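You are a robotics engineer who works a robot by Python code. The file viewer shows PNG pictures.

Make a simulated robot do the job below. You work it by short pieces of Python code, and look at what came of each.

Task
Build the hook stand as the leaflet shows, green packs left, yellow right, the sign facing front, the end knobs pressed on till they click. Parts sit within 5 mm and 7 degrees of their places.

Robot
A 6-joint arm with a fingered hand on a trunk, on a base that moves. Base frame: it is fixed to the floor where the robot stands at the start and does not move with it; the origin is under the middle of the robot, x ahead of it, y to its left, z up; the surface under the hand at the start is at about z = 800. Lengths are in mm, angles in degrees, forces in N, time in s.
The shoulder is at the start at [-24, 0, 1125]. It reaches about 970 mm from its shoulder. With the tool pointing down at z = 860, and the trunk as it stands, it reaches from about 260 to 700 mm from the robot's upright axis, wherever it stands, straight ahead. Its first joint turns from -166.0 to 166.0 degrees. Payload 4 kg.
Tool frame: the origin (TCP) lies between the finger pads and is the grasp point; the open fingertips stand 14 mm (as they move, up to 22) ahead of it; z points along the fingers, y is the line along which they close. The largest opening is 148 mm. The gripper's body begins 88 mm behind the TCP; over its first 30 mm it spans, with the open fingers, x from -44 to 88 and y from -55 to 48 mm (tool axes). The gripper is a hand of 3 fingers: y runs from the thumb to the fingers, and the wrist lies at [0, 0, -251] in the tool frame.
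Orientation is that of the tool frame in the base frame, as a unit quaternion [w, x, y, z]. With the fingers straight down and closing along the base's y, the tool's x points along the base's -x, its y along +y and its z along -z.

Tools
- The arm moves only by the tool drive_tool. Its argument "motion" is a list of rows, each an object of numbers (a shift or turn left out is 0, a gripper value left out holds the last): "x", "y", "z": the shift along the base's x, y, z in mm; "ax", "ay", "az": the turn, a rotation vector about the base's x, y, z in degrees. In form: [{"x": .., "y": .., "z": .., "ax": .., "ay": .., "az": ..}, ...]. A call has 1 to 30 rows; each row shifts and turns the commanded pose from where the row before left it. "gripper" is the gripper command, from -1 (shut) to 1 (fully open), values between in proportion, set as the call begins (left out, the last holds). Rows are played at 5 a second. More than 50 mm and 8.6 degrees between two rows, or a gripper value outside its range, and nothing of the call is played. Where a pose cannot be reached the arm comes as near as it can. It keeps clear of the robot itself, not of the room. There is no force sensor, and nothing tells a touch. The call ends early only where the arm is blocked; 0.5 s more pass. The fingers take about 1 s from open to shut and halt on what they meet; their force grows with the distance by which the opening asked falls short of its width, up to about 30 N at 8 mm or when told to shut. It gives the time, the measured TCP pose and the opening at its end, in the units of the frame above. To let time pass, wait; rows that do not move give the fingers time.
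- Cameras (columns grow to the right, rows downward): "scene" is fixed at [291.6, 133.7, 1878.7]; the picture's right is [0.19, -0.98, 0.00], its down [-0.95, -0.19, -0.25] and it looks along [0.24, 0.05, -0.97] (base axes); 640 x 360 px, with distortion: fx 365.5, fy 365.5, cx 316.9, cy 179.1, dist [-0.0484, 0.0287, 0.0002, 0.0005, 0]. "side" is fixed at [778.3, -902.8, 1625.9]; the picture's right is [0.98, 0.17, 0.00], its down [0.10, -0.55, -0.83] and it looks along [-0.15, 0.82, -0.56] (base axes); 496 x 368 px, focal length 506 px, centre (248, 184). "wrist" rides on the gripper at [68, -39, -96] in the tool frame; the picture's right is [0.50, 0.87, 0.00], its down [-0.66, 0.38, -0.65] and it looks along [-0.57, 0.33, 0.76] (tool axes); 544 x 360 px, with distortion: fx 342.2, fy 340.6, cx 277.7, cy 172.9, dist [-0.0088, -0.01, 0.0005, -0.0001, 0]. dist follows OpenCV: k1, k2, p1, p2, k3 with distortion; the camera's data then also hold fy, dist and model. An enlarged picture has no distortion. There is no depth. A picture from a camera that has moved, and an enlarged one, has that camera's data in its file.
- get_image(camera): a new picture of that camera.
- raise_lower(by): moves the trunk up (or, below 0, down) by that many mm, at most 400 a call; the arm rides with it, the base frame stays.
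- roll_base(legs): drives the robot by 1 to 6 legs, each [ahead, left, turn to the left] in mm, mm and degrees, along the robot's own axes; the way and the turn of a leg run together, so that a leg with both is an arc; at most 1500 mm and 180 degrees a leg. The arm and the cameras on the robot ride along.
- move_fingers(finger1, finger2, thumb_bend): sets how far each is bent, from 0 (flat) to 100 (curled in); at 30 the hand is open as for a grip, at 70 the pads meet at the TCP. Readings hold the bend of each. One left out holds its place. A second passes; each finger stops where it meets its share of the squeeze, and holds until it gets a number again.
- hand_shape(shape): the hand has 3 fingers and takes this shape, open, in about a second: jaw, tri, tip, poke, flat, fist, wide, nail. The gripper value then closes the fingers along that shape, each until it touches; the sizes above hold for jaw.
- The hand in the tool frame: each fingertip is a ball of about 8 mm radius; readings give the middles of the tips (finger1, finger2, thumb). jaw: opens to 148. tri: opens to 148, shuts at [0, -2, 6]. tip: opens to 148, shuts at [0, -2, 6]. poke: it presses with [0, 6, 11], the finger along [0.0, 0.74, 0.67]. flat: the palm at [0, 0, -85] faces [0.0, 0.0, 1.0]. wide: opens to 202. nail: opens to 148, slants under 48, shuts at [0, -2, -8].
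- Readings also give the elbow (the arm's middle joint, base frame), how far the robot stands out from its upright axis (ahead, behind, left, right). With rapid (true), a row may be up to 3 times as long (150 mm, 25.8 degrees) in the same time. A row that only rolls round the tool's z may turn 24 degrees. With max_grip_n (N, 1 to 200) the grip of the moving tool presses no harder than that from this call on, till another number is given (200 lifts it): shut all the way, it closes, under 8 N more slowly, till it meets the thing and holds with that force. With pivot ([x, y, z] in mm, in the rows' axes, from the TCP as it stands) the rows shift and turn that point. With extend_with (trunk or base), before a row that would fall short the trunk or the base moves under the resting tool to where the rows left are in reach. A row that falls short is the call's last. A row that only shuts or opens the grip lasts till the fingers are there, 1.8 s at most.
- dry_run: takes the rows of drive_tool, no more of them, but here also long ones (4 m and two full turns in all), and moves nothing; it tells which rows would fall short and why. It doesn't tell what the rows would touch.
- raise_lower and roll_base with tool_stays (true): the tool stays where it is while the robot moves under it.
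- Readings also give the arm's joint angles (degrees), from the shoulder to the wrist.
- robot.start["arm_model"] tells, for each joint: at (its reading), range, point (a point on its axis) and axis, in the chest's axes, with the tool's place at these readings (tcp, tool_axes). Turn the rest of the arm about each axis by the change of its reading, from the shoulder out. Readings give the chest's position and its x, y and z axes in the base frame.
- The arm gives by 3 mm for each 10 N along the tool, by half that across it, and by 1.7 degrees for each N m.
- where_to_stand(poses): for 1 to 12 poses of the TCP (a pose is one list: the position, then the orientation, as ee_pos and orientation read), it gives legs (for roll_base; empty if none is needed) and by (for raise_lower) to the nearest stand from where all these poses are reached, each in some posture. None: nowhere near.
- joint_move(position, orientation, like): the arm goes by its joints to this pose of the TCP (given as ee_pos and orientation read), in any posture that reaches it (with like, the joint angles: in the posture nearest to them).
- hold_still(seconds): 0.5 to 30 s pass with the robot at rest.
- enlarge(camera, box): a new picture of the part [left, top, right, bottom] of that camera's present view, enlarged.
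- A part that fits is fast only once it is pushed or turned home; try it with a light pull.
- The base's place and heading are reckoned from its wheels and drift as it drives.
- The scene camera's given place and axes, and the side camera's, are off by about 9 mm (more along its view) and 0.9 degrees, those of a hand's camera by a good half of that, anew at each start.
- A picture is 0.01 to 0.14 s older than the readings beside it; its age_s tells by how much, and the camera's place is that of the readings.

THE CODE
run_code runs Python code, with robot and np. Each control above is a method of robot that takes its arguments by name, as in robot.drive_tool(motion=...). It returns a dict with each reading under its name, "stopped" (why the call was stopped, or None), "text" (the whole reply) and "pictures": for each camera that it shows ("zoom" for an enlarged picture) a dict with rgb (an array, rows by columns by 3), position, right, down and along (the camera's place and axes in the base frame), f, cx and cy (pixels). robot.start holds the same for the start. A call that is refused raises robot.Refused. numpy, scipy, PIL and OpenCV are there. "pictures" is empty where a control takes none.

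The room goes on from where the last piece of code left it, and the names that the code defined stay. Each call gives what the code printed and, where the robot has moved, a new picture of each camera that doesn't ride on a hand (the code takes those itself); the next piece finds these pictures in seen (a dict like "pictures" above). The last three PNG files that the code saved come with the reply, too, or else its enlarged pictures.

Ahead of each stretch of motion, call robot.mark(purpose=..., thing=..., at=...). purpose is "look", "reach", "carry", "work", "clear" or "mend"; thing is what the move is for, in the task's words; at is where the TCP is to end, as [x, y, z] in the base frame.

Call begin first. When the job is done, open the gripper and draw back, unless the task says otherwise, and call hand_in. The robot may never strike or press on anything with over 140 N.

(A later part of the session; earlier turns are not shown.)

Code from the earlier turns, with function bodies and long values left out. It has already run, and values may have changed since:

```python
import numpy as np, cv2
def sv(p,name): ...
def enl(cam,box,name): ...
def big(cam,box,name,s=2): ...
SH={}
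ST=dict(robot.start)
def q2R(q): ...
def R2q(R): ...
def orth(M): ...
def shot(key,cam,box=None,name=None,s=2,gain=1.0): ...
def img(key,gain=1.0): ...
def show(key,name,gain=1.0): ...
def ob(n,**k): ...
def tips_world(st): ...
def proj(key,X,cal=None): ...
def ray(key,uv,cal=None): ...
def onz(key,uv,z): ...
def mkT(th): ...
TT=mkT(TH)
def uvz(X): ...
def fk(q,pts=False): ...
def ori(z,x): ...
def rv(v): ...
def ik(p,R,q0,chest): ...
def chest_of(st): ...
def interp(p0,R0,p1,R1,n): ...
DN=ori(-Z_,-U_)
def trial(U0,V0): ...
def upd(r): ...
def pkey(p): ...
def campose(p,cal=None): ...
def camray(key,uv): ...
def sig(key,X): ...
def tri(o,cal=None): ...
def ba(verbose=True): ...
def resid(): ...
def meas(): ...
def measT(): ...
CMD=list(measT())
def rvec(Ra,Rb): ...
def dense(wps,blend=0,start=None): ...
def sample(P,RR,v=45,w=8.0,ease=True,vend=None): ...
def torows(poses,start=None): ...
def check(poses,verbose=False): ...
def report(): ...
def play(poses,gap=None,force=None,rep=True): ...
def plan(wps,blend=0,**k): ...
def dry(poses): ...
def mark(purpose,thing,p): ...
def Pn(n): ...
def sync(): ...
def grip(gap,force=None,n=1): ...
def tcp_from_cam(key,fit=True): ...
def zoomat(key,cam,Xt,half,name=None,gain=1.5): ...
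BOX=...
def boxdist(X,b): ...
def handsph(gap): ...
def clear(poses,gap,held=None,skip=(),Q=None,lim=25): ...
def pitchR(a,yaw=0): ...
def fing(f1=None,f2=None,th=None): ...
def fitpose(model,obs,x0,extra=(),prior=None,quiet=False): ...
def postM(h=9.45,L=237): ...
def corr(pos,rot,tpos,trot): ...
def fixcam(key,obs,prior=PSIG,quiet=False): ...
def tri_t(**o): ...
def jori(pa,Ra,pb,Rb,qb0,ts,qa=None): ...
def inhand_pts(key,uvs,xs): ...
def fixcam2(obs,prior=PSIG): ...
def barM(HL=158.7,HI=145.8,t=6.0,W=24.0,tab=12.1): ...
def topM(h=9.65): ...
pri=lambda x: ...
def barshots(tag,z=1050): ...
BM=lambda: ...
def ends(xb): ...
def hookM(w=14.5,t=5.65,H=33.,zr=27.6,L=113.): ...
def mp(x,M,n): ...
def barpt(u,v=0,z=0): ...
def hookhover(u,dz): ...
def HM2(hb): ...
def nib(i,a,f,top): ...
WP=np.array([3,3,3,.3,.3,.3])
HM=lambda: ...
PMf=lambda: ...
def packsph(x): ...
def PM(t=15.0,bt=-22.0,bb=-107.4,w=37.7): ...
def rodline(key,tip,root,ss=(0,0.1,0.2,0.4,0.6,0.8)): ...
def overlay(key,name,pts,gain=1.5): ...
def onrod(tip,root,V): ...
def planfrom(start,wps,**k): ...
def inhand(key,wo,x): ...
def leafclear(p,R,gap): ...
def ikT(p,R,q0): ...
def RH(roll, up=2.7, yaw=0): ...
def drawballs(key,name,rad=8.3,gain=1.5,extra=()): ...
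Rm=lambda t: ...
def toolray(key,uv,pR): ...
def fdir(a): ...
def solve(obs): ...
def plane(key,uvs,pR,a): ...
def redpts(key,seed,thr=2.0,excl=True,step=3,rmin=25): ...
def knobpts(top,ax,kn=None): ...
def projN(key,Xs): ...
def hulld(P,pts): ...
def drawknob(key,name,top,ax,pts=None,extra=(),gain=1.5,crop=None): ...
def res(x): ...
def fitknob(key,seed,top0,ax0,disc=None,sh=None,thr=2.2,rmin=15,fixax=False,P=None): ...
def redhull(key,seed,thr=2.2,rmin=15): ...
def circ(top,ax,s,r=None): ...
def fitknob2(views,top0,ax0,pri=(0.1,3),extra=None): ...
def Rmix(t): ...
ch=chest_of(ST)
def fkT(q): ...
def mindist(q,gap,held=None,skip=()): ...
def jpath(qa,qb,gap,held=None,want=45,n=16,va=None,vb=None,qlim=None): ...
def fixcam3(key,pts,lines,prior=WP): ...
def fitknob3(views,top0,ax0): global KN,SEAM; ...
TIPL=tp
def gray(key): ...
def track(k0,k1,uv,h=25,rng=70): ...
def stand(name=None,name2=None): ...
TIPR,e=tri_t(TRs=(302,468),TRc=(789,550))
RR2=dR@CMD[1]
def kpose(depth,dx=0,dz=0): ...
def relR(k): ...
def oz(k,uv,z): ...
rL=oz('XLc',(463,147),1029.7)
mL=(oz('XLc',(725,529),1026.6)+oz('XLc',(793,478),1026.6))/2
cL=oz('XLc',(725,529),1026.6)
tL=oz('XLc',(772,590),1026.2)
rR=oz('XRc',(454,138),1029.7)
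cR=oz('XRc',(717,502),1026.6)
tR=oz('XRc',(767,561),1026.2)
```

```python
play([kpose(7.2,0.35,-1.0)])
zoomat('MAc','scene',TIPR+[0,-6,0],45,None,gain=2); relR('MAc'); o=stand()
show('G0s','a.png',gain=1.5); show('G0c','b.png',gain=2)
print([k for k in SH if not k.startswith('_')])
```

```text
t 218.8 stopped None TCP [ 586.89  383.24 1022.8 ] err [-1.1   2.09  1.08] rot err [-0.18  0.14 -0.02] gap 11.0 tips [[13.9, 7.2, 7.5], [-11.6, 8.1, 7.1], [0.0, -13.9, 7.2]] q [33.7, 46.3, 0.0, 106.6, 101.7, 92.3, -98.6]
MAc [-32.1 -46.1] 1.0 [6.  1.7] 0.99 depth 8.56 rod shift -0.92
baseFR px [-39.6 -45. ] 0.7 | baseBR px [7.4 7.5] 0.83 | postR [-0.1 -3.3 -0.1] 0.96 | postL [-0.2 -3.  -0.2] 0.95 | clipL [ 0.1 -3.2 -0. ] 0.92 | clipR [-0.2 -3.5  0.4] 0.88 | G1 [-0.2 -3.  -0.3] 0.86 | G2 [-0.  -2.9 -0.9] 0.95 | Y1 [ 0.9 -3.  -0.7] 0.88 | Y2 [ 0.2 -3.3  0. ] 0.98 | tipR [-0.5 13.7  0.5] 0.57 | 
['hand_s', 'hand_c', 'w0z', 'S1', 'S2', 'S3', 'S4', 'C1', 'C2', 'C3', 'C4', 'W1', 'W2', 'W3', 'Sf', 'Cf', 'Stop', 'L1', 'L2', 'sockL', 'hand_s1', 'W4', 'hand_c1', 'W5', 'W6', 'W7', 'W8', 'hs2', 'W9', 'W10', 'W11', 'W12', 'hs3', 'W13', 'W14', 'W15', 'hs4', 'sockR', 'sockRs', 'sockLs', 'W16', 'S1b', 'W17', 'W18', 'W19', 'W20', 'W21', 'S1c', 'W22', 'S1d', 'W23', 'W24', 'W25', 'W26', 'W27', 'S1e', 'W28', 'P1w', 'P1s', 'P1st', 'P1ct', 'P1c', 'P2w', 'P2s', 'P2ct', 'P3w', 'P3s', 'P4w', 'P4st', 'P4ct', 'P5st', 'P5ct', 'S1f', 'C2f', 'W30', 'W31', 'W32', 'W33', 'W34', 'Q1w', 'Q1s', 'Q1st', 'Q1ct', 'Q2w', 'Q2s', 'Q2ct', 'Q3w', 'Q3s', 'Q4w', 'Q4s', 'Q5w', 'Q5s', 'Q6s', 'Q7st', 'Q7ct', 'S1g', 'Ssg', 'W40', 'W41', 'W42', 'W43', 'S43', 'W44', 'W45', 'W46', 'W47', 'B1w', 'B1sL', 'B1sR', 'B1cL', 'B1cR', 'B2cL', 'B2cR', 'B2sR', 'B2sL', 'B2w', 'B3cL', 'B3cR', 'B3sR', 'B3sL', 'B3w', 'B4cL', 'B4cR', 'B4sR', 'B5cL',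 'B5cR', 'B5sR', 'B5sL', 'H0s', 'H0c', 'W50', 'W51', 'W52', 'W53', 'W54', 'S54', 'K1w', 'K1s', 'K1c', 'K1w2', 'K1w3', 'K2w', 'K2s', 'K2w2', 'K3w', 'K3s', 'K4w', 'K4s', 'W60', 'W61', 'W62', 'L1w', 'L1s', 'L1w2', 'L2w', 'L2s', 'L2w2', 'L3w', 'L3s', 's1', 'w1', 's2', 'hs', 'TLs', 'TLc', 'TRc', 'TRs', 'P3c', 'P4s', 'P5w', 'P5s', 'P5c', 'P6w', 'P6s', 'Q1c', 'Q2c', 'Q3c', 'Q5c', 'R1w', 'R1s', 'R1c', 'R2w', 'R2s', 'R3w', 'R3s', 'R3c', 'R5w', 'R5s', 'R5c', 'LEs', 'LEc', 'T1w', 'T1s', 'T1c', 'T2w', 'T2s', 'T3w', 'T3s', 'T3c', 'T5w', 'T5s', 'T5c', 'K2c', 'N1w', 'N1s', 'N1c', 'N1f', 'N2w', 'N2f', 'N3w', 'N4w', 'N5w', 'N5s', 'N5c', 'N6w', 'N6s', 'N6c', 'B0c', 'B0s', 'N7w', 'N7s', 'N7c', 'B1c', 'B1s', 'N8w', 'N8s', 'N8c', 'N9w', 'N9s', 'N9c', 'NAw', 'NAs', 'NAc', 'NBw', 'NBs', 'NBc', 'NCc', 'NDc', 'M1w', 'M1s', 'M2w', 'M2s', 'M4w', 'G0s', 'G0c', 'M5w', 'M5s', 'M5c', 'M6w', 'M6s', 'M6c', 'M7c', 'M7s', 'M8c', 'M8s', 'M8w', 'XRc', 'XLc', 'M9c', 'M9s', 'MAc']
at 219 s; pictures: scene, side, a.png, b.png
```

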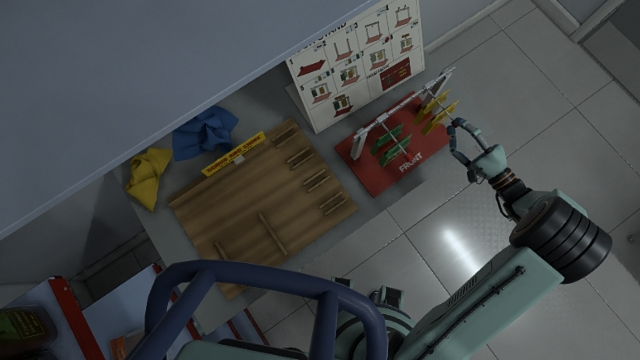

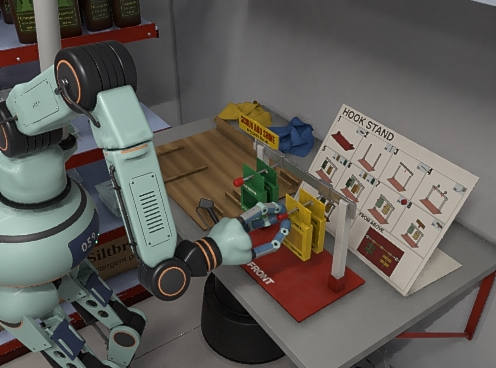

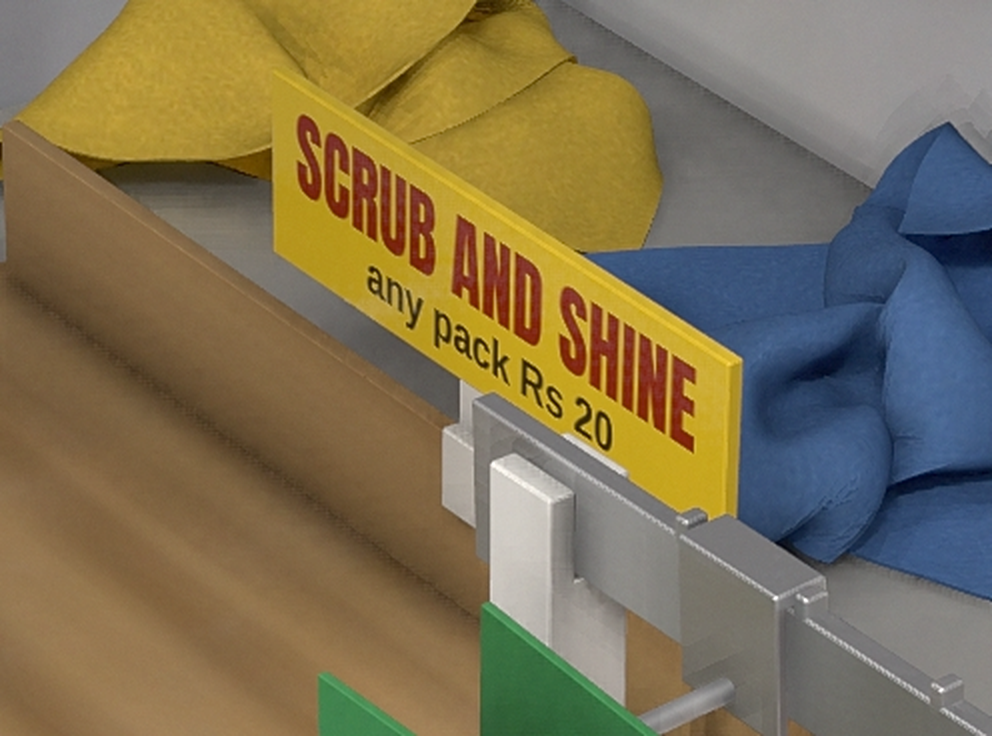

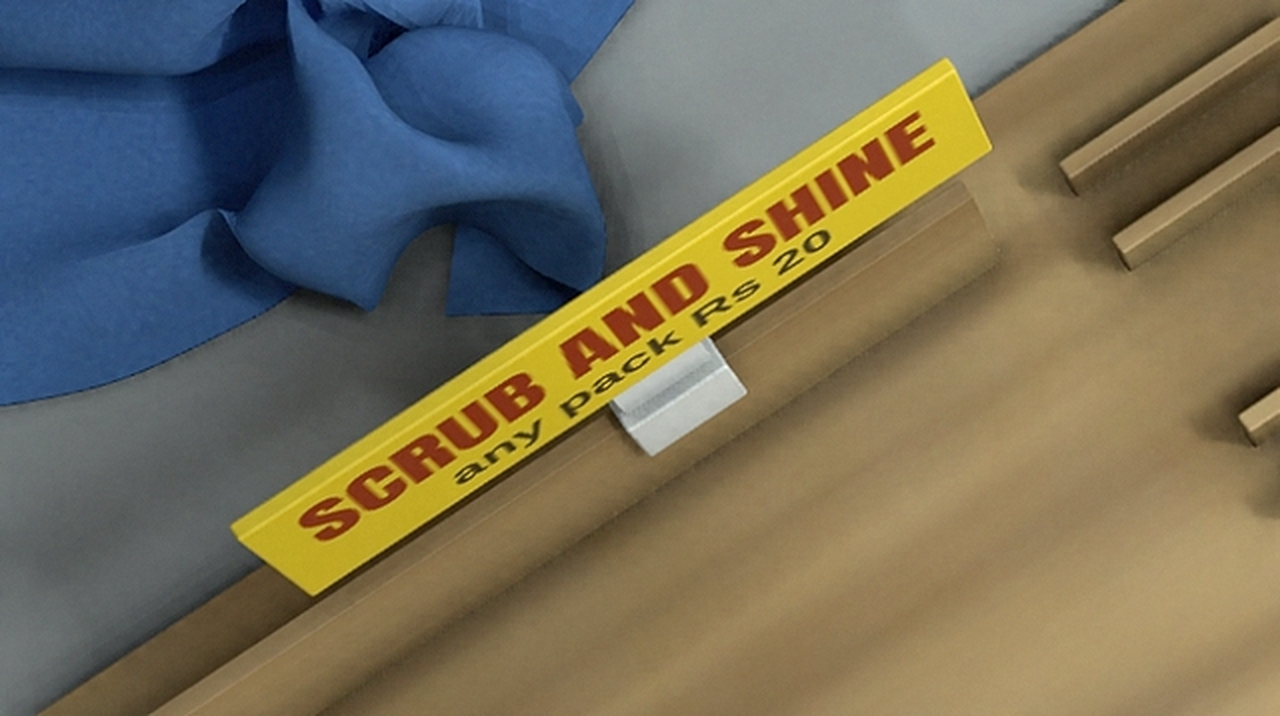

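```python
def SM(w=99.5,t=4.5,H=69.0,hb=16.0,cw=14.6,ct=5.8,cl=23.0):
    # origin: centre of the clip's top face
    return {'TLf':(-w,-t/2,H),'TRf':(w,-t/2,H),'TLb':(-w,t/2,H),'TRb':(w,t/2,H),'BLf':(-w,-t/2,hb),'BRf':(w,-t/2,hb),'BRb':(w,t/2,hb),
            'FL':(-cw,-ct,0),'FR':(cw,-ct,0),'BR':(cw,ct,0),'BL':(-cw,ct,0),'bL':(-cw,-ct,-cl),'bR':(cw,-ct,-cl),'kR':(cw,ct,-cl)}
ob_=[('G0s','TLf',(274,74)),('G0s','TRf',(729,361)),('G0s','TRb',(742,357)),('G0s','BLf',(274,250)),('G0s','FL',(443,430)),('G0s','bL',(443,505)),
 ('G0c','TLf',(237,537)),('G0c','TLb',(231,527)),('G0c','TRf',(951,68)),('G0c','TRb',(946,58)),('G0c','BLf',(313,597)),('G0c','BRf',(992,148)),
 ('G0c','FL',(624,428)),('G0c','FR',(727,363)),('G0c','bL',(653,458)),('G0c','bR',(747,392))]
xs=fitpose(SM,ob_,[90,700,861,0,0,0],extra=[99.5,4.5,69,16,14.6,5.8,23],prior=lambda x:[(x[11]-5.8)/0.3])
SX=xs[6:].copy(); SMf=lambda:SM(*SX)
print('top centre',xs[:3]+rv(xs[3:6])@np.array([0,0,SX[2]]))
print(BOX['cab'])
```

```text
pos [ 90.15 700.55 861.84] rot [-0.68 -0.39 -0.59] extra [99.29  3.51 68.11 15.27 14.72  5.11 23.27] sd [0.13 0.33 0.57 0.33 0.13 0.09 0.14 0.28 0.64 0.71 0.2  0.39 0.63]
[('G0s', 'TLf', [-0.0, 1.0]), ('G0s', 'TRf', [-1.0, -0.0]), ('G0s', 'TRb', [1.0, -1.0]), ('G0s', 'BLf', [-1.0, -1.0]), ('G0s', 'FL', [-1.0, 3.0]), ('G0s', 'bL', [0.0, -0.0]), ('G0c', 'TLf', [-1.0, -2.0]), ('G0c', 'TLb', [1.0, 0.0]), ('G0c', 'TRf', [-1.0, -1.0]), ('G0c', 'TRb', [2.0, 0.0]), ('G0c', 'BLf', [0.0, 2.0]), ('G0c', 'BRf', [1.0, 1.0]), ('G0c', 'FL', [-4.0, -3.0]), ('G0c', 'FR', [-0.0, -2.0]), ('G0c', 'bL', [1.0, 1.0]), ('G0c', 'bR', [-2.0, -0.0])]
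top centre [ 89.7  701.37 929.94]
((-900, 526, 1449), (1200, 960, 1900))
at 219 s; pictures: none, as the robot has not moved
```

```python
mark('work','second end knob',kpose(14.8)[0])
play([kpose(11,0.35,-0.2),kpose(15,0.35,0.9),kpose(19,0.35,1.8),kpose(20.4,0.35,1.9),kpose(18,0.35,1.4),kpose(14.8,0.35,0.3)])
o=stand()
BOX['knobR']=((575.5,385,1013),(594,407,1034)); BOX['knobL']=((425.5,384,1013),(444,406,1034))
BOX['sign']=((-10,698,860),(190,704,930))
RG=rv((4,0,0))@rv((0,-0.4,-0.6))@DN
gh=np.array([90.0+2,701.2+1.5,962.])
pa=kpose(-17)[0]+[-2,0,0]; pb=gh+[0,-3,25]
qa=ik(TT@pa,TT@RR2,np.array(ST['joint angles']),ch)[0]; qb=ik(TT@pb,TT@RG,np.array([-48,42,0,65,-5,60,5.]),ch)[0]; print(qa,qb)
way=jpath(qa,qb,46,None,va=np.array([-0.7,-0.7,0]),vb=np.array([-0.2,0.5,-0.85]))
st=kpose(6,0.35,0.3)
ps=[st]+planfrom(st,way+[(gh,RG)],blend=16,v=47,w=8.3,vend=[0.55,0.25,0.08])
Q=check(ps,verbose=True); clear(ps,46,Q=Q,lim=45); dry(ps)
```

```text
t 220.5 stopped None TCP [ 585.94  390.76 1023.  ] err [-2.    2.02 -0.49] rot err [-0.18  0.14 -0.02] gap 12.0 tips [[13.1, 8.5, 5.8], [-13.3, 7.0, 6.0], [0.7, -14.3, 5.7]] q [32.9, 46.2, 0.0, 106.6, 102.5, 91.9, -98.7]
baseFR px [-23.9  35.6] 0.7 | baseBR px [-0.2 -0.2] 0.99 | postR [-0.1  0.4 -0.2] 0.98 | postL [-0.3  0.  -0.2] 0.97 | clipL [-0.  0. -0.] 0.99 | clipR [-0.4  0.1  0.5] 0.85 | G1 [-0.   0.1  0. ] 0.88 | G2 [-0.   0.  -0.1] 0.98 | Y1 [0.1 0.2 0.2] 0.98 | Y2 [ 0.2  0.4 -0.5] 0.98 | tipR [-0.3 17.3 -0. ] 0.63 | 
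[ 36.79  46.53   0.   107.58  98.93  94.07 -99.76] [-50.03  41.51   0.    69.86  -7.43  59.95   7.19]
min clear 37.0
[ 588.  380. 1023.] [ 34.  46. 107. 101.  93. -99.] 0.0 [ 428.  126. 1321.  588.  129. 1013.]
[ 584.  360. 1023.] [ 37.  46. 108.  99.  93. -99.] 0.0 [ 427.  115. 1326.  585.  110. 1016.]
[ 552.  337. 1040.] [ 39.  38. 113.  90.  90. -98.] 0.0 [ 400.  101. 1365.  568.   87. 1061.]
[ 517.  327. 1057.] [ 40.  31. 117.  83.  86. -96.] 0.0 [ 367.   98. 1400.  552.   84. 1106.]
[ 485.  331. 1072.] [ 39.  25. 120.  77.  83. -92.] 0.0 [ 334.  103. 1427.  540.   98. 1147.]
[ 455.  343. 1086.] [ 35.  19. 120.  71.  80. -88.] 0.0 [ 302.  112. 1446.  530.  125. 1184.]
[ 426.  362. 1098.] [ 30.  14. 120.  66.  77. -82.] 0.0 [ 272.  120. 1461.  518.  163. 1219.]
[ 397.  386. 1108.] [ 24.  10. 119.  61.  74. -75.] 0.0 [ 245.  127. 1471.  501.  208. 1250.]
[ 365.  413. 1114.] [ 15.   7. 117.  55.  70. -68.] 0.0 [ 223.  131. 1478.  477.  260. 1278.]
[ 331.  443. 1116.] [  6.   5. 115.  49.  66. -59.] 0.0 [ 206.  136. 1481.  444.  315. 1300.]
[ 299.  474. 1113.] [ -3.   5. 112.  43.  62. -49.] 0.0 [ 198.  145. 1481.  406.  368. 1314.]
[ 267.  505. 1105.] [-12.   7. 109.  36.  58. -40.] 0.0 [ 195.  160. 1478.  365.  417. 1319.]
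[ 237.  537. 1093.] [-20.  10. 106.  29.  55. -32.] 0.0 [ 193.  182. 1471.  324.  464. 1317.]
[ 208.  568. 1078.] [-27.  14. 101.  23.  53. -24.] 0.0 [ 189.  211. 1461.  284.  509. 1310.]
[ 180.  599. 1061.] [-33.  19.  96.  16.  52. -16.] 0.0 [ 181.  243. 1446.  243.  552. 1299.]
[ 153.  630. 1041.] [-39.  25.  90.   9.  53.  -9.] 0.0 [ 169.  278. 1426.  202.  594. 1285.]
[ 127.  660. 1019.] [-44.  31.  82.   2.  55.  -2.] 0.0 [ 153.  313. 1400.  158.  634. 1267.]
[102. 689. 996.] [-48.  39.  73.  -5.  59.   5.] 0.0 [ 130.  345. 1368.  109.  670. 1246.]
[ 92. 701. 977.] [-50.  42.  70.  -7.  59.   7.] 0.0 [ 121.  360. 1351.   91.  683. 1227.]
[ 92. 702. 966.] [-50.  43.  70.  -8.  58.   7.] 0.0 [ 120.  364. 1345.   90.  685. 1216.]
[ 92. 703. 962.] [-50.  43.  70.  -8.  58.   7.] 0.0 [ 120.  365. 1344.   90.  685. 1212.]
rows 21 ik err 0.0 end q [-50.  43.   0.  70.  -8.  58.   7.] max dq [9. 7. 0. 9. 8. 4. 9.] min|q6| 52.0
clearance (mm,row) {('hand', 'rodR'): (15, 0), ('hand', 'Y2'): (32, 0), ('hand', 'knobR'): (6, 0), ('hand', 'knobL'): (41, 6), ('hand', 'xbar'): (43, 10), ('hand', 'sign'): (22, 20)}
every row is in reach
fingertips at the last pose, as now bent (base frame): [[549.0, 462.0, 957.0], [566.0, 442.0, 957.0], [542.0, 437.0, 956.0]]
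at 221 s; pictures: scene, side, 624_zoom.png, 625_zoom.png
```

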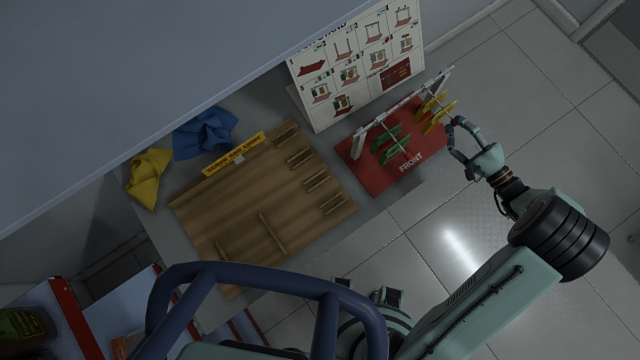

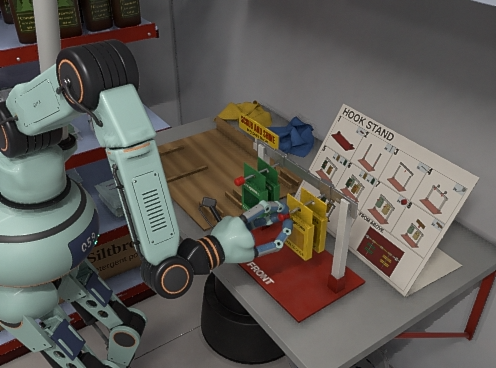

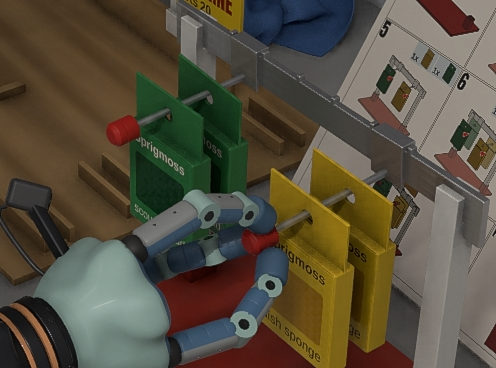

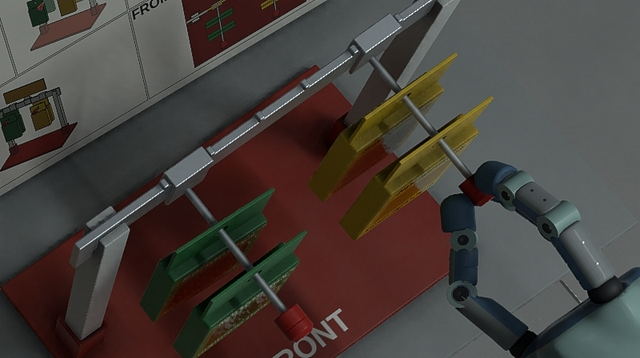

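```python
mark('clear','second end knob',kpose(-17)[0]); fing(58,58,58)
mark('reach','sign',gh); play(ps)
o=stand('b.png','c.png')
zoomat('G1w','wrist',(90,700,905),200,'a.png')
```

```text
t 221.7 stopped None TCP [ 585.88  391.12 1022.8 ] err [-2.06  2.38 -0.69] rot err [-0.31  0.08  0.05] gap 40.3 tips [[27.5, 16.0, 5.7], [-27.2, 15.9, 6.3], [-0.2, -32.7, 5.9]] q [32.8, 46.2, 0.0, 106.5, 102.5, 91.8, -98.6]
bend [57.0, 57.0, 57.0]
t 226.2 stopped None TCP [ 92.59 703.36 962.5 ] err [0.59 0.66 0.5 ] rot err [-0.09 -0.15 -0.1 ] gap 40.2 tips [[27.5, 16.0, 5.7], [-27.2, 15.9, 6.3], [-0.2, -32.7, 5.9]] q [-49.8, 43.8, 0.0, 69.6, -7.7, 58.0, 7.4]
baseFR px [-0. -0.] 1.0 | baseBR px [0.3 0.3] 0.99 | postR [-0.  -0.1  0. ] 0.98 | postL [-0.1 -0.1 -0.2] 0.96 | clipL [ 0.1 -0.2  0. ] 0.95 | clipR [-0.3 -0.2  0.6] 0.85 | G1 [ 0.2 -0.2  0.1] 0.94 | G2 [ 0.2 -0.2  0.1] 0.99 | Y1 [ 0.4 -0.2  0.5] 0.98 | Y2 [ 0.5 -0.1  0.4] 0.99 | tipR [  3.3   9.1 -15.5] 0.56 |
at 226 s; pictures: scene, side, b.png, c.png, a.png
```

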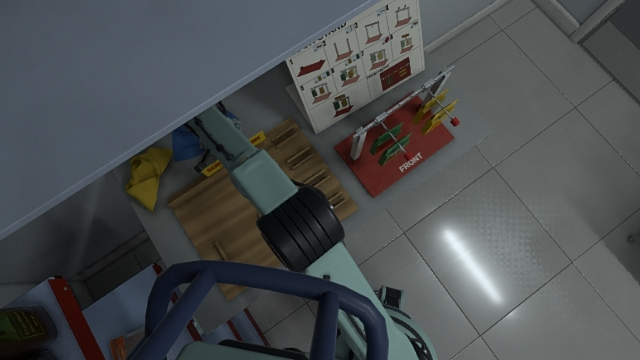

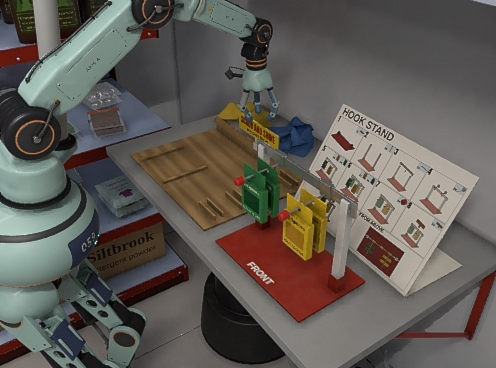

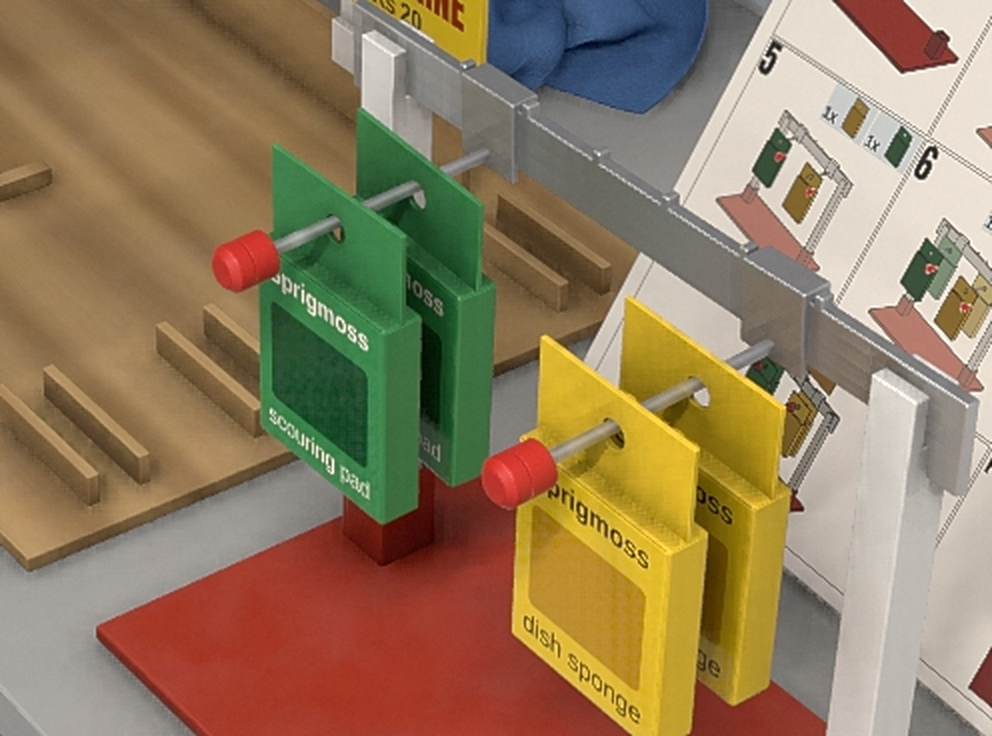

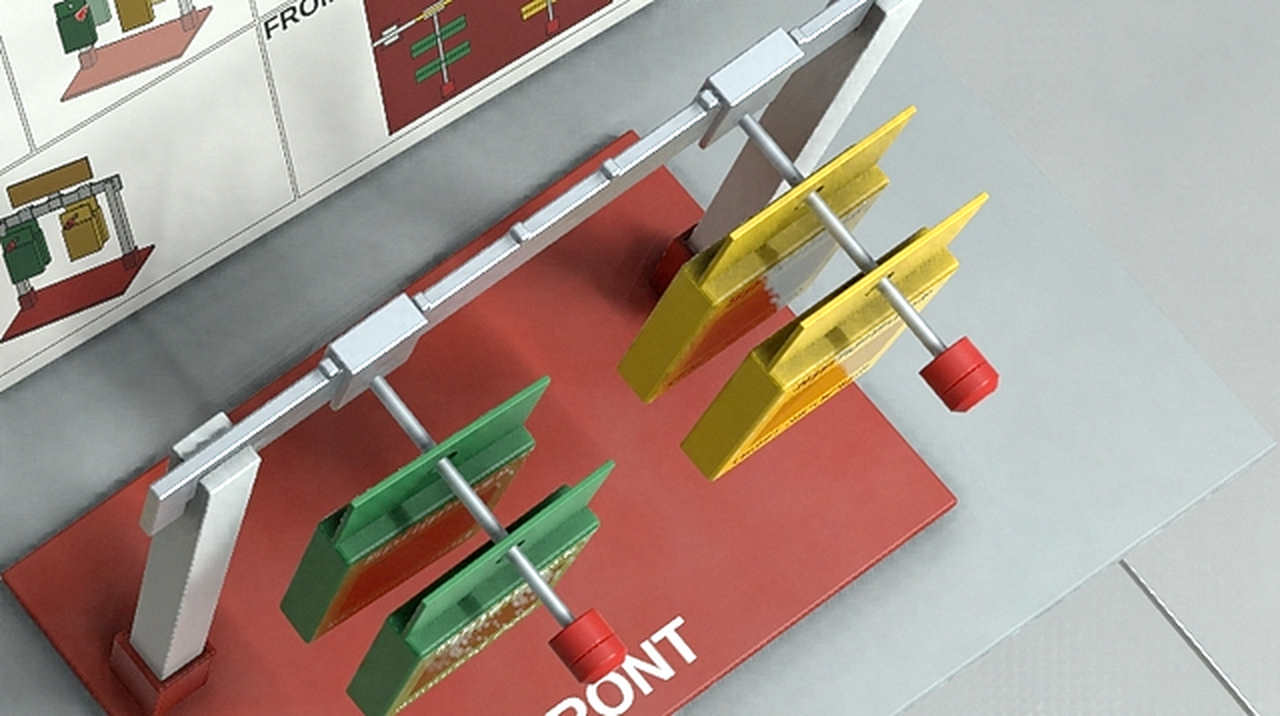

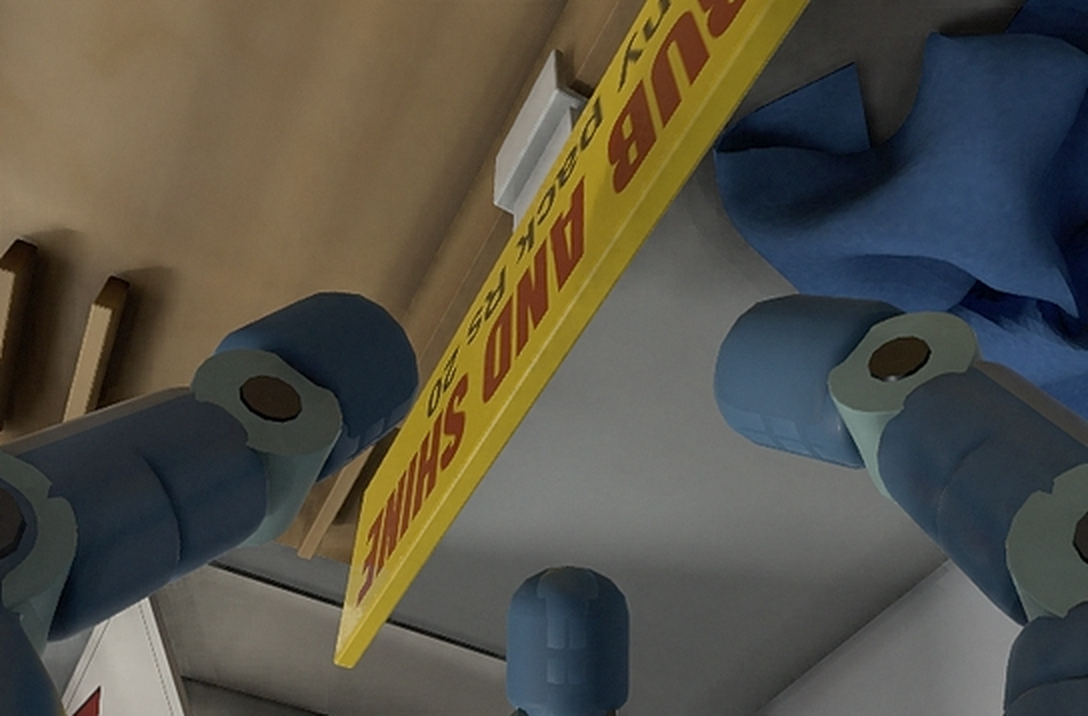

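```python
M=SMf(); g_=lambda n:mp(xs,M,n)
t=fixcam3('G1w',[(g_('TRf'),(334,664),0.4),(g_('TRb'),(351,669),0.4),(g_('BRf'),(366,489),0.5),(g_('FL'),(558,89),0.4),(g_('bL'),(555,50),0.4),(g_('FR'),(493,205),0.4),(g_('bR'),(497,156),0.4)],[(g_('TLb'),g_('TRb'),(810,0),0.2),(g_('TLf'),g_('TRf'),(777,0),0.2)])
print('rot err',rvec(CMD[1],tcp_from_cam('G1w')[1]))
b=t-CMD[0]
ball=xs[:3]+rv(xs[3:6])@np.array([0,0,31.]); print(ball)
gt=ball-RG@np.array([0,-0.3,6.5]); print('true target',gt,'cmd',gt-b)
```

```text
camfix [-0.37 -2.18 -1.46 -0.3   0.08 -0.25] [-0.6 -0.1 -0.6 -0.2 -0.9  0.3  2.3  2.9  0.6 -0.6 -0.2 -0.2 -0.4 -1.2 -0.1 -0.9  0.2 -0.4  0.9  1.2  0.2 -0.5  0.1]
TCP fit [ 91.45 702.75 960.72] fit-CMD [-0.55  0.05 -1.28]
rot err [ 0.01 -0.48  0.08]
[ 89.94 700.92 892.84]
true target [ 89.9  700.77 899.34] cmd [ 90.46 700.72 900.63]
at 226 s; pictures: none, as the robot has not moved
```

```python
g=np.array([91.0,701.2,901.0]); RG=rv((5,0,0))@rv((0,-0.2,-0.6))@DN
mark('reach','sign',g)
play([(g+[0.5,0.8,48],RG),(g+[0,0.3,28],RG),(g+[0,0,10],RG),(g+[0,0,2],RG),(g,RG)],force=16)
fing(70,70,70.2)
zoomat('G2w','wrist',(90,700,875),170,'a.png'); zoomat('G2s','side',(90,700,895),42,'b.png')
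```

```text
t 227.6 stopped None TCP [ 89.86 701.59 902.4 ] err [-1.14  0.39  1.4 ] rot err [-0.12  0.03 -0.14] gap 40.2 tips [[27.5, 16.0, 5.7], [-27.2, 15.9, 6.3], [-0.2, -32.7, 5.9]] q [-49.2, 47.4, 0.0, 73.4, -8.0, 49.6, 7.9]
t 228.8 stopped None TCP [ 89.72 701.73 902.4 ] err [-1.28  0.53  1.4 ] rot err [-0.12  0.03 -0.14] gap 7.3 tips [[13.0, 8.0, 9.1], [-13.3, 8.1, 7.9], [-0.2, -10.6, 7.5]] q [-49.2, 47.4, 0.0, 73.4, -8.1, 49.6, 7.9]
bend [65.0, 65.0, 70.0]
at 229 s; pictures: scene, side, a.png, b.png
```

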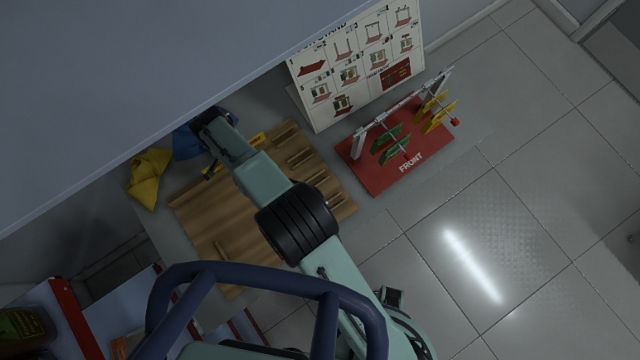

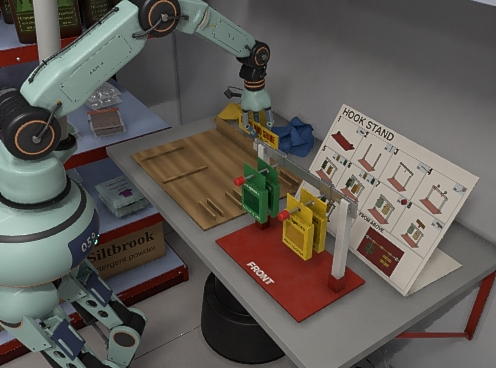

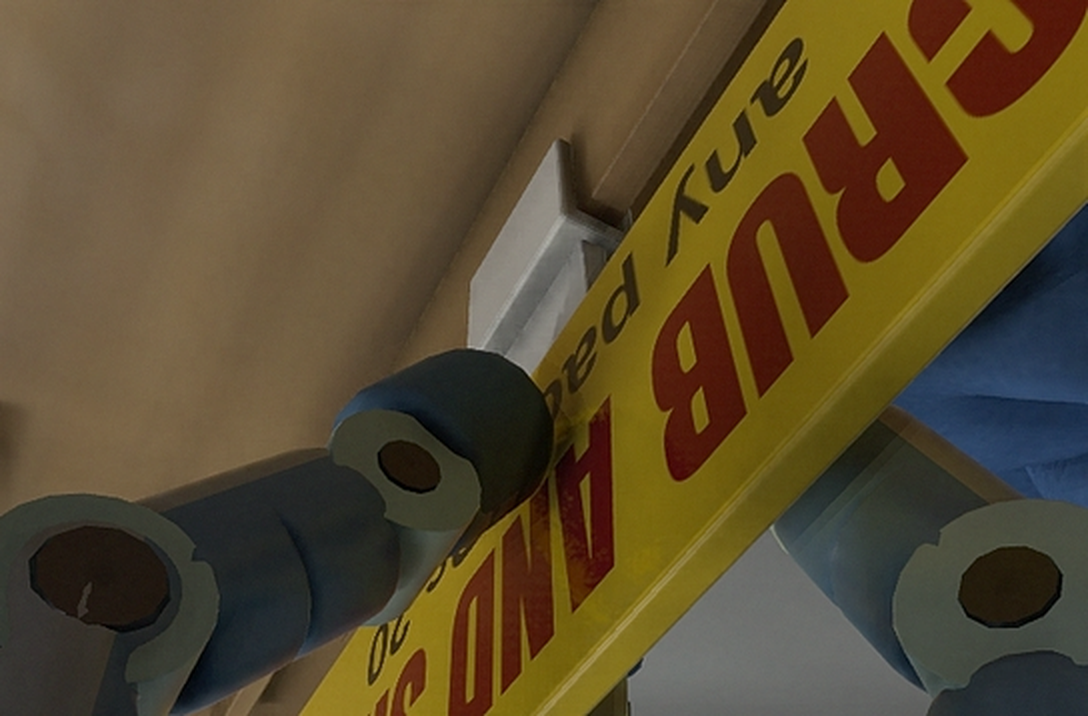

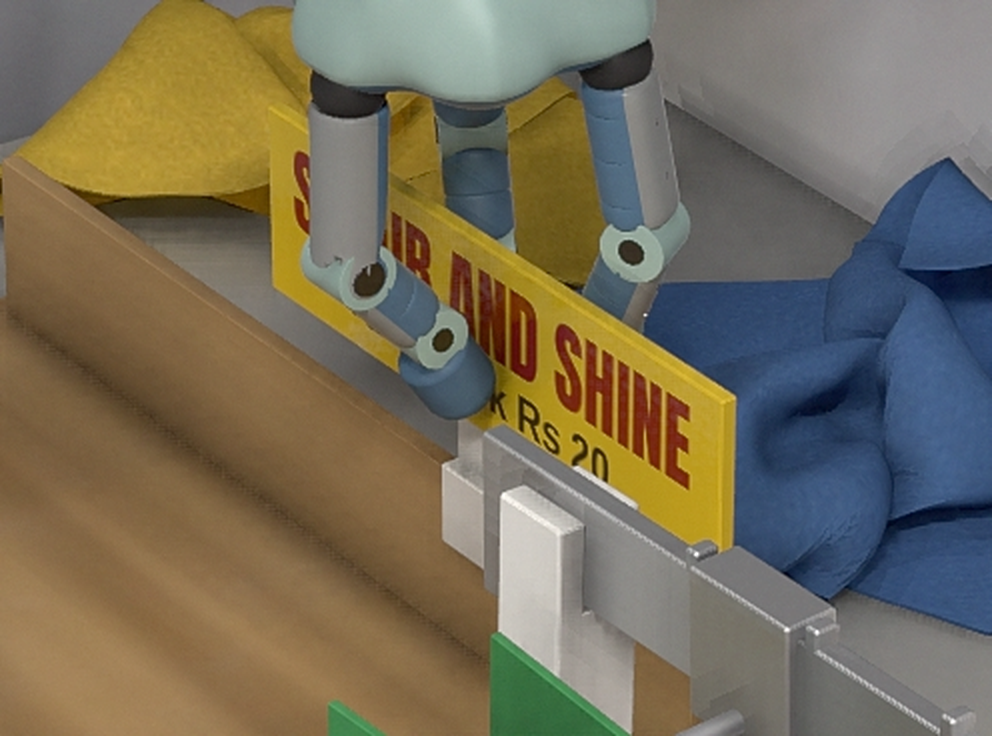

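```python
mark('carry','sign',(508,509,1120))
play([(g+[0,0,z],RG) for z in (0.2,1.5,5,10,17,25,32,36)])
zoomat('G3w','wrist',(90,700,905),170,'a.png'); zoomat('G3s','side',(90,700,920),42,'b.png'); zoomat('G3c','scene',(90,700,920),54,'c.png',gain=2)
```

```text
t 230.7 stopped None TCP [ 91.86 702.53 936.7 ] err [ 0.86  1.33 -0.3 ] rot err [-0.12  0.03 -0.14] gap 4.3 tips [[10.2, 8.1, 8.3], [-10.0, 8.4, 8.7], [0.6, -8.3, 5.8]] q [-49.5, 45.0, 0.0, 72.0, -7.7, 53.4, 7.6]
at 231 s; pictures: scene, side, a.png, b.png, c.png
```

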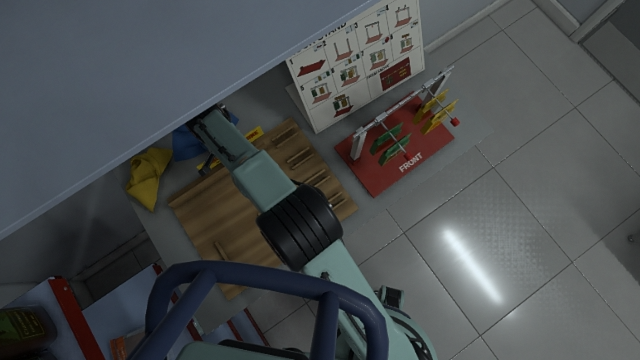

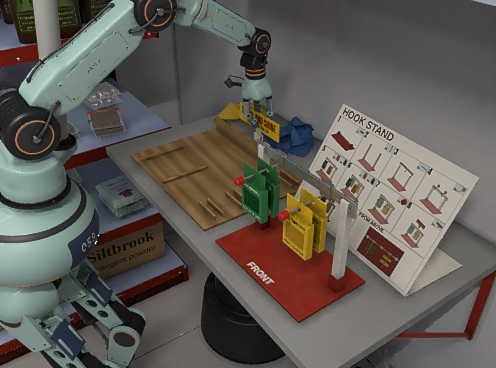

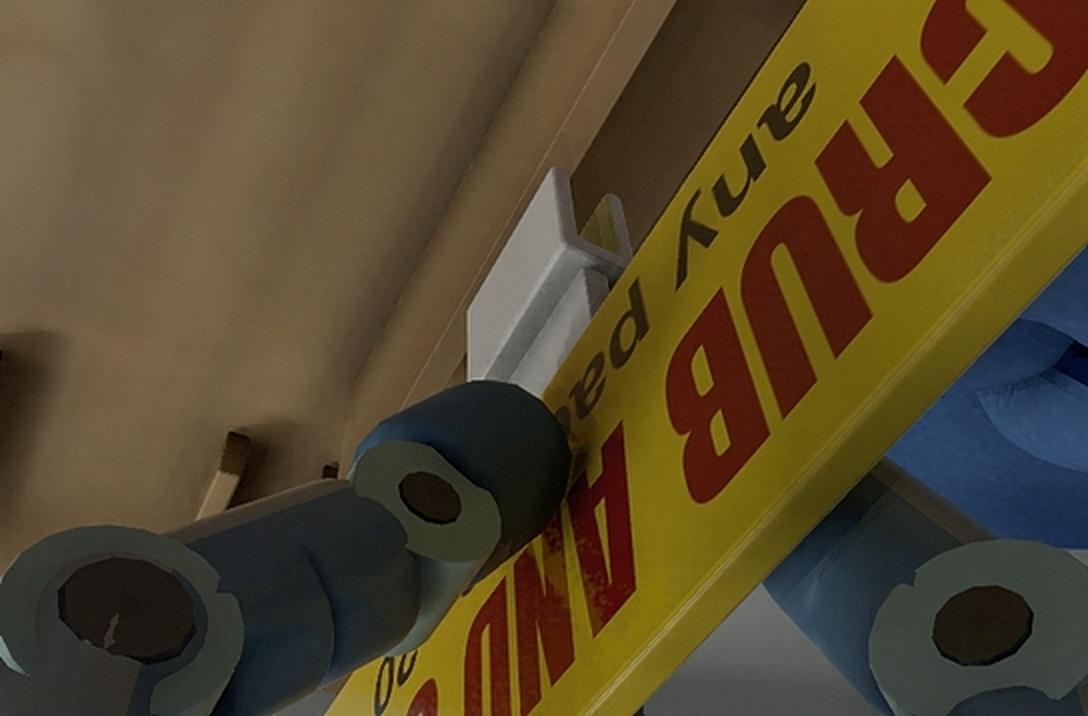

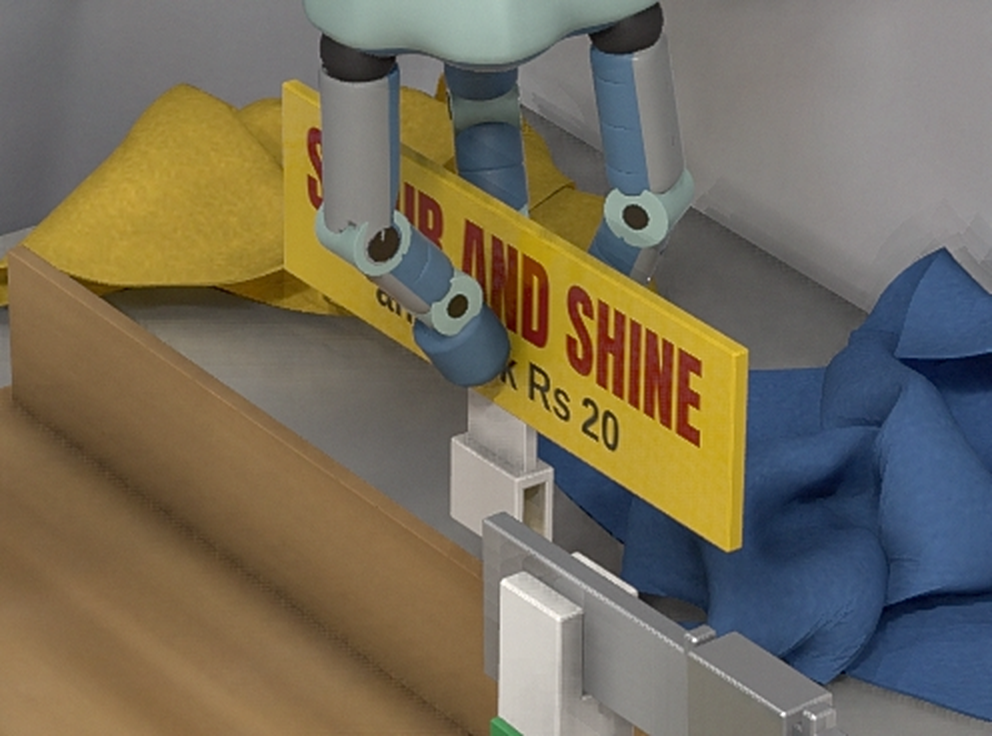

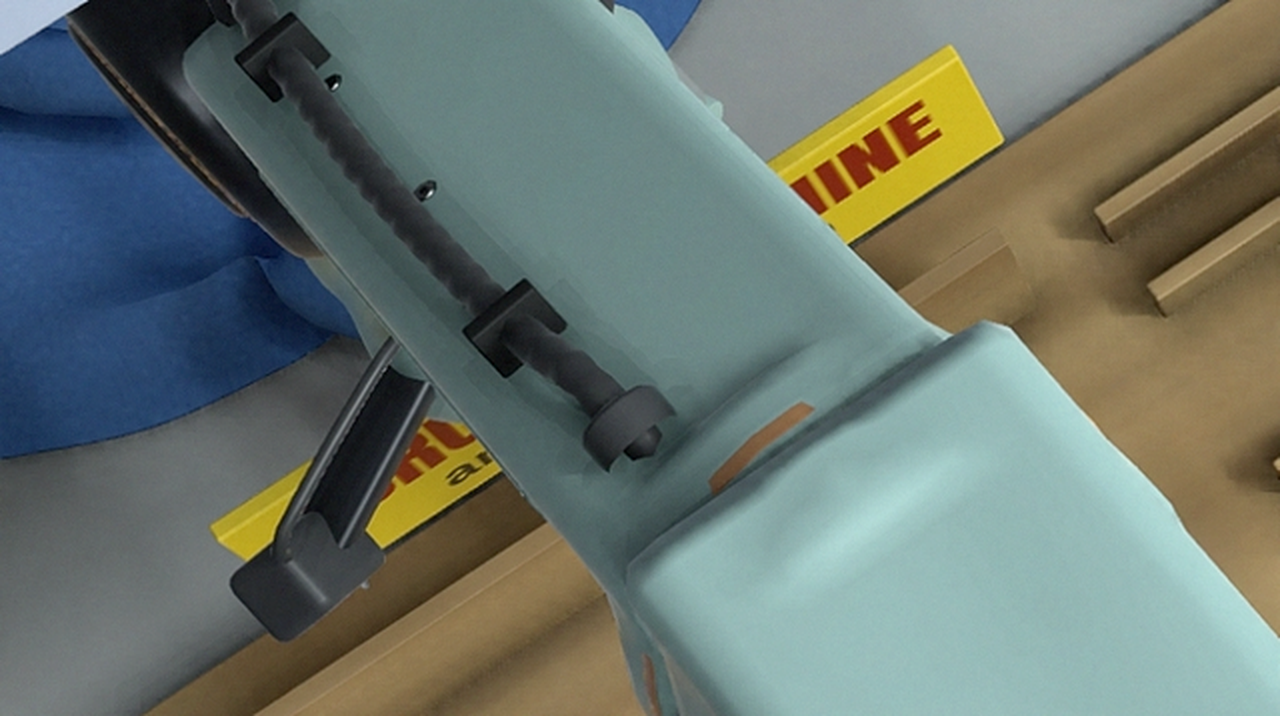

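```python
def SM(w=99.5,t=4.5,H=69.0,hb=16.0,cw=14.6,ct=5.8,cl=23.0):
    return {'TLf':(-w,-t/2,H),'TRf':(w,-t/2,H),'TLb':(-w,t/2,H),'TRb':(w,t/2,H),'BLf':(-w,-t/2,hb),'BRf':(w,-t/2,hb),'BRb':(w,t/2,hb),
            'FL':(-cw,-ct,0),'FR':(cw,-ct,0),'BR':(cw,ct,0),'BL':(-cw,ct,0),'bL':(-cw,-ct,-cl),'bR':(cw,-ct,-cl),'kR':(cw,ct,-cl),'kL':(-cw,ct,-cl)}
ob_=[('G3s','TLf',(283,84)),('G3s','TLb',(295,80)),('G3s','TRf',(735,353)),('G3s','TRb',(748,349)),('G3s','BLf',(285,266)),('G3s','BRf',(727,551)),('G3s','BRb',(741,547)),('G3s','FL',(451,438)),('G3s','FR',(518,479)),('G3s','BR',(553,470)),('G3s','bL',(450,515)),
 ('G3c','TLf',(217,538)),('G3c','TLb',(211,527)),('G3c','TRf',(956,56)),('G3c','TRb',(950,45)),('G3c','BRf',(1004,141))]
x=fitpose(SM,ob_,[90,700,897,0,0,0],extra=SX,prior=lambda x:(x[6:]-SX)/0.6)
SX=x[6:].copy(); x=x[:6]
wo=[('bL',(552,166)),('FL',(566,241)),('bR',(467,311)),('kL',(618,196))]
t=fixcam2([('G3w',mp(x,SMf(),n),uv) for n,uv in wo],prior=WP)
p,R=tcp_from_cam('G3w'); SIN=R.T@(x[:3]-p); print('clip top in tool',SIN)
def signsph(x):
    p,R=measT(); S=[]
    for u in np.linspace(-95,95,13):
        for z in (20,42,63): S.append(np.r_[R.T@(x[:3]+rv(x[3:6])@np.array([u,0,z])-p),6])
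    for u in (-9,9):
        for z in (-17,-3): S.append(np.r_[R.T@(x[:3]+rv(x[3:6])@np.array([u,0,z])-p),7])
    return np.array(S)
HS=signsph(x); BOX.pop('sign',None)
tgt=barpt(0,0,0)+[0,-0.2,0]; print(tgt)
ph,Rh=corr(x[:3],x[3:6],tgt+[0,0,SX[6]+9],(0,0,0.5)); ph=ph+[1.5,1,0]; print(ph,rvec(DN,Rh))
ps=plan([(CMD[0]+[8,-25,22],None),(np.array([200,560,1040.]),Rh),(np.array([330,487,1128.]),Rh),(np.array([470,495,1132.]),Rh),(ph+[0,0,5],Rh),(ph,Rh)],blend=30,v=42,vend=[0.45,0.2,0.07])
Q=check(ps,verbose=True); clear(ps,6,held=HS,Q=Q,lim=50); dry(ps)
```

```text
pos [ 91.01 702.2  895.47] rot [-0.8  -1.12 -1.07] extra [99.25  3.63 68.72 15.03 15.06  5.48 23.06] sd [0.16 0.21 0.23 0.21 0.1  0.09 0.14 0.21 0.28 0.29 0.26 0.23 0.38]
[('G3s', 'TLf', [-1.0, 1.0]), ('G3s', 'TLb', [0.0, -0.0]), ('G3s', 'TRf', [-0.0, -1.0]), ('G3s', 'TRb', [1.0, -1.0]), ('G3s', 'BLf', [0.0, -2.0]), ('G3s', 'BRf', [-1.0, 1.0]), ('G3s', 'BRb', [1.0, 1.0]), ('G3s', 'FL', [0.0, 1.0]), ('G3s', 'FR', [0.0, -1.0]), ('G3s', 'BR', [1.0, 1.0]), ('G3s', 'bL', [-0.0, -0.0]), ('G3c', 'TLf', [-1.0, -1.0]), ('G3c', 'TLb', [1.0, 1.0]), ('G3c', 'TRf', [-2.0, -0.0]), ('G3c', 'TRb', [1.0, 1.0]), ('G3c', 'BRf', [1.0, 1.0])]
camfix [ 0.58 -0.89 -2.16 -0.11  0.04 -0.11] [[-2.9, 1.5], [0.4, 0.8], [-0.4, -2.6], [2.3, 0.3]]
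TCP fit [ 89.44 702.1  937.43] fit-CMD [-1.56  0.9   0.43]
clip top in tool [-1.51 -3.5  41.81]
[ 508.13  509.22 1053.15]
[ 510.42  508.67 1126.72] [5.79 1.02 0.91]
[ 95. 688. 948.] [-49.  41.  77.  -8.  52.   7.] 0.0 [ 124.  357. 1354.   94.  666. 1198.]
[113. 660. 970.] [-48.  35.  84.  -7.  51.   6.] 0.0 [ 134.  332. 1383.  113.  638. 1220.]
[136. 634. 989.] [-45.  30.  90.  -7.  50.   3.] 0.0 [ 146.  306. 1407.  137.  611. 1238.]
[ 159.  607. 1007.] [-43.  25.  95.  -6.  49.  -1.] 0.0 [ 156.  280. 1427.  161.  583. 1257.]
[ 182.  581. 1026.] [-40.  20.  99.  -4.  49.  -5.] 0.0 [ 164.  253. 1444.  186.  556. 1275.]
[ 208.  557. 1045.] [-37.  16. 102.  -3.  50.  -9.] 0.0 [ 171.  227. 1457.  212.  532. 1294.]
[ 237.  539. 1065.] [-33.  13. 103.  -2.  53. -14.] 0.0 [ 176.  208. 1465.  242.  514. 1314.]
[ 267.  522. 1085.] [-29.  10. 102.  -1.  55. -19.] 0.0 [ 180.  191. 1471.  271.  497. 1335.]
[ 297.  506. 1105.] [-24.   8. 101.   0.  58. -24.] 0.0 [ 183.  177. 1475.  301.  481. 1355.]
[ 329.  491. 1123.] [-20.   7.  99.   1.  62. -29.] 0.0 [ 187.  169. 1477.  333.  466. 1373.]
[ 368.  489. 1129.] [-15.  10.  95.   2.  64. -33.] 0.0 [ 200.  177. 1472.  372.  464. 1378.]
[ 407.  491. 1130.] [-11.  13.  89.   3.  66. -38.] 0.0 [ 218.  190. 1462.  412.  466. 1380.]
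[ 447.  494. 1131.] [ -8.  17.  83.   4.  69. -41.] 0.0 [ 238.  203. 1449.  452.  469. 1381.]
[ 486.  501. 1132.] [ -5.  22.  75.   4.  72. -44.] 0.0 [ 262.  219. 1432.  491.  476. 1381.]
[ 503.  506. 1131.] [ -4.  25.  71.   4.  74. -45.] 0.0 [ 273.  227. 1421.  508.  481. 1381.]
[ 510.  509. 1129.] [ -3.  26.  69.   4.  74. -45.] 0.0 [ 278.  231. 1416.  515.  483. 1379.]
[ 510.  509. 1127.] [ -3.  26.  69.   4.  74. -45.] 0.0 [ 279.  231. 1416.  515.  483. 1376.]
rows 17 ik err 0.0 end q [ -3.  26.   0.  69.   4.  74. -45.] max dq [5. 6. 0. 8. 1. 3. 5.] min|q6| 49.0
clearance (mm,row) {('held', 'rail'): (23, 0), ('held', 'postL'): (10, 7), ('held', 'xbar'): (5, 16), ('hand', 'cab'): (14, 15), ('held', 'hookL'): (11, 12), ('held', 'G1'): (23, 11), ('arm', 'cab'): (27, 14), ('held', 'rodL'): (34, 12), ('held', 'G2'): (48, 11), ('held', 'hookR'): (43, 16), ('held', 'Y1'): (39, 16)}
every row is in reach
fingertips at the last pose, as now bent (base frame): [[720.0, 31.0, 1120.0], [734.0, 17.0, 1120.0], [716.0, 12.0, 1120.0]]
at 231 s; pictures: scene, side
```

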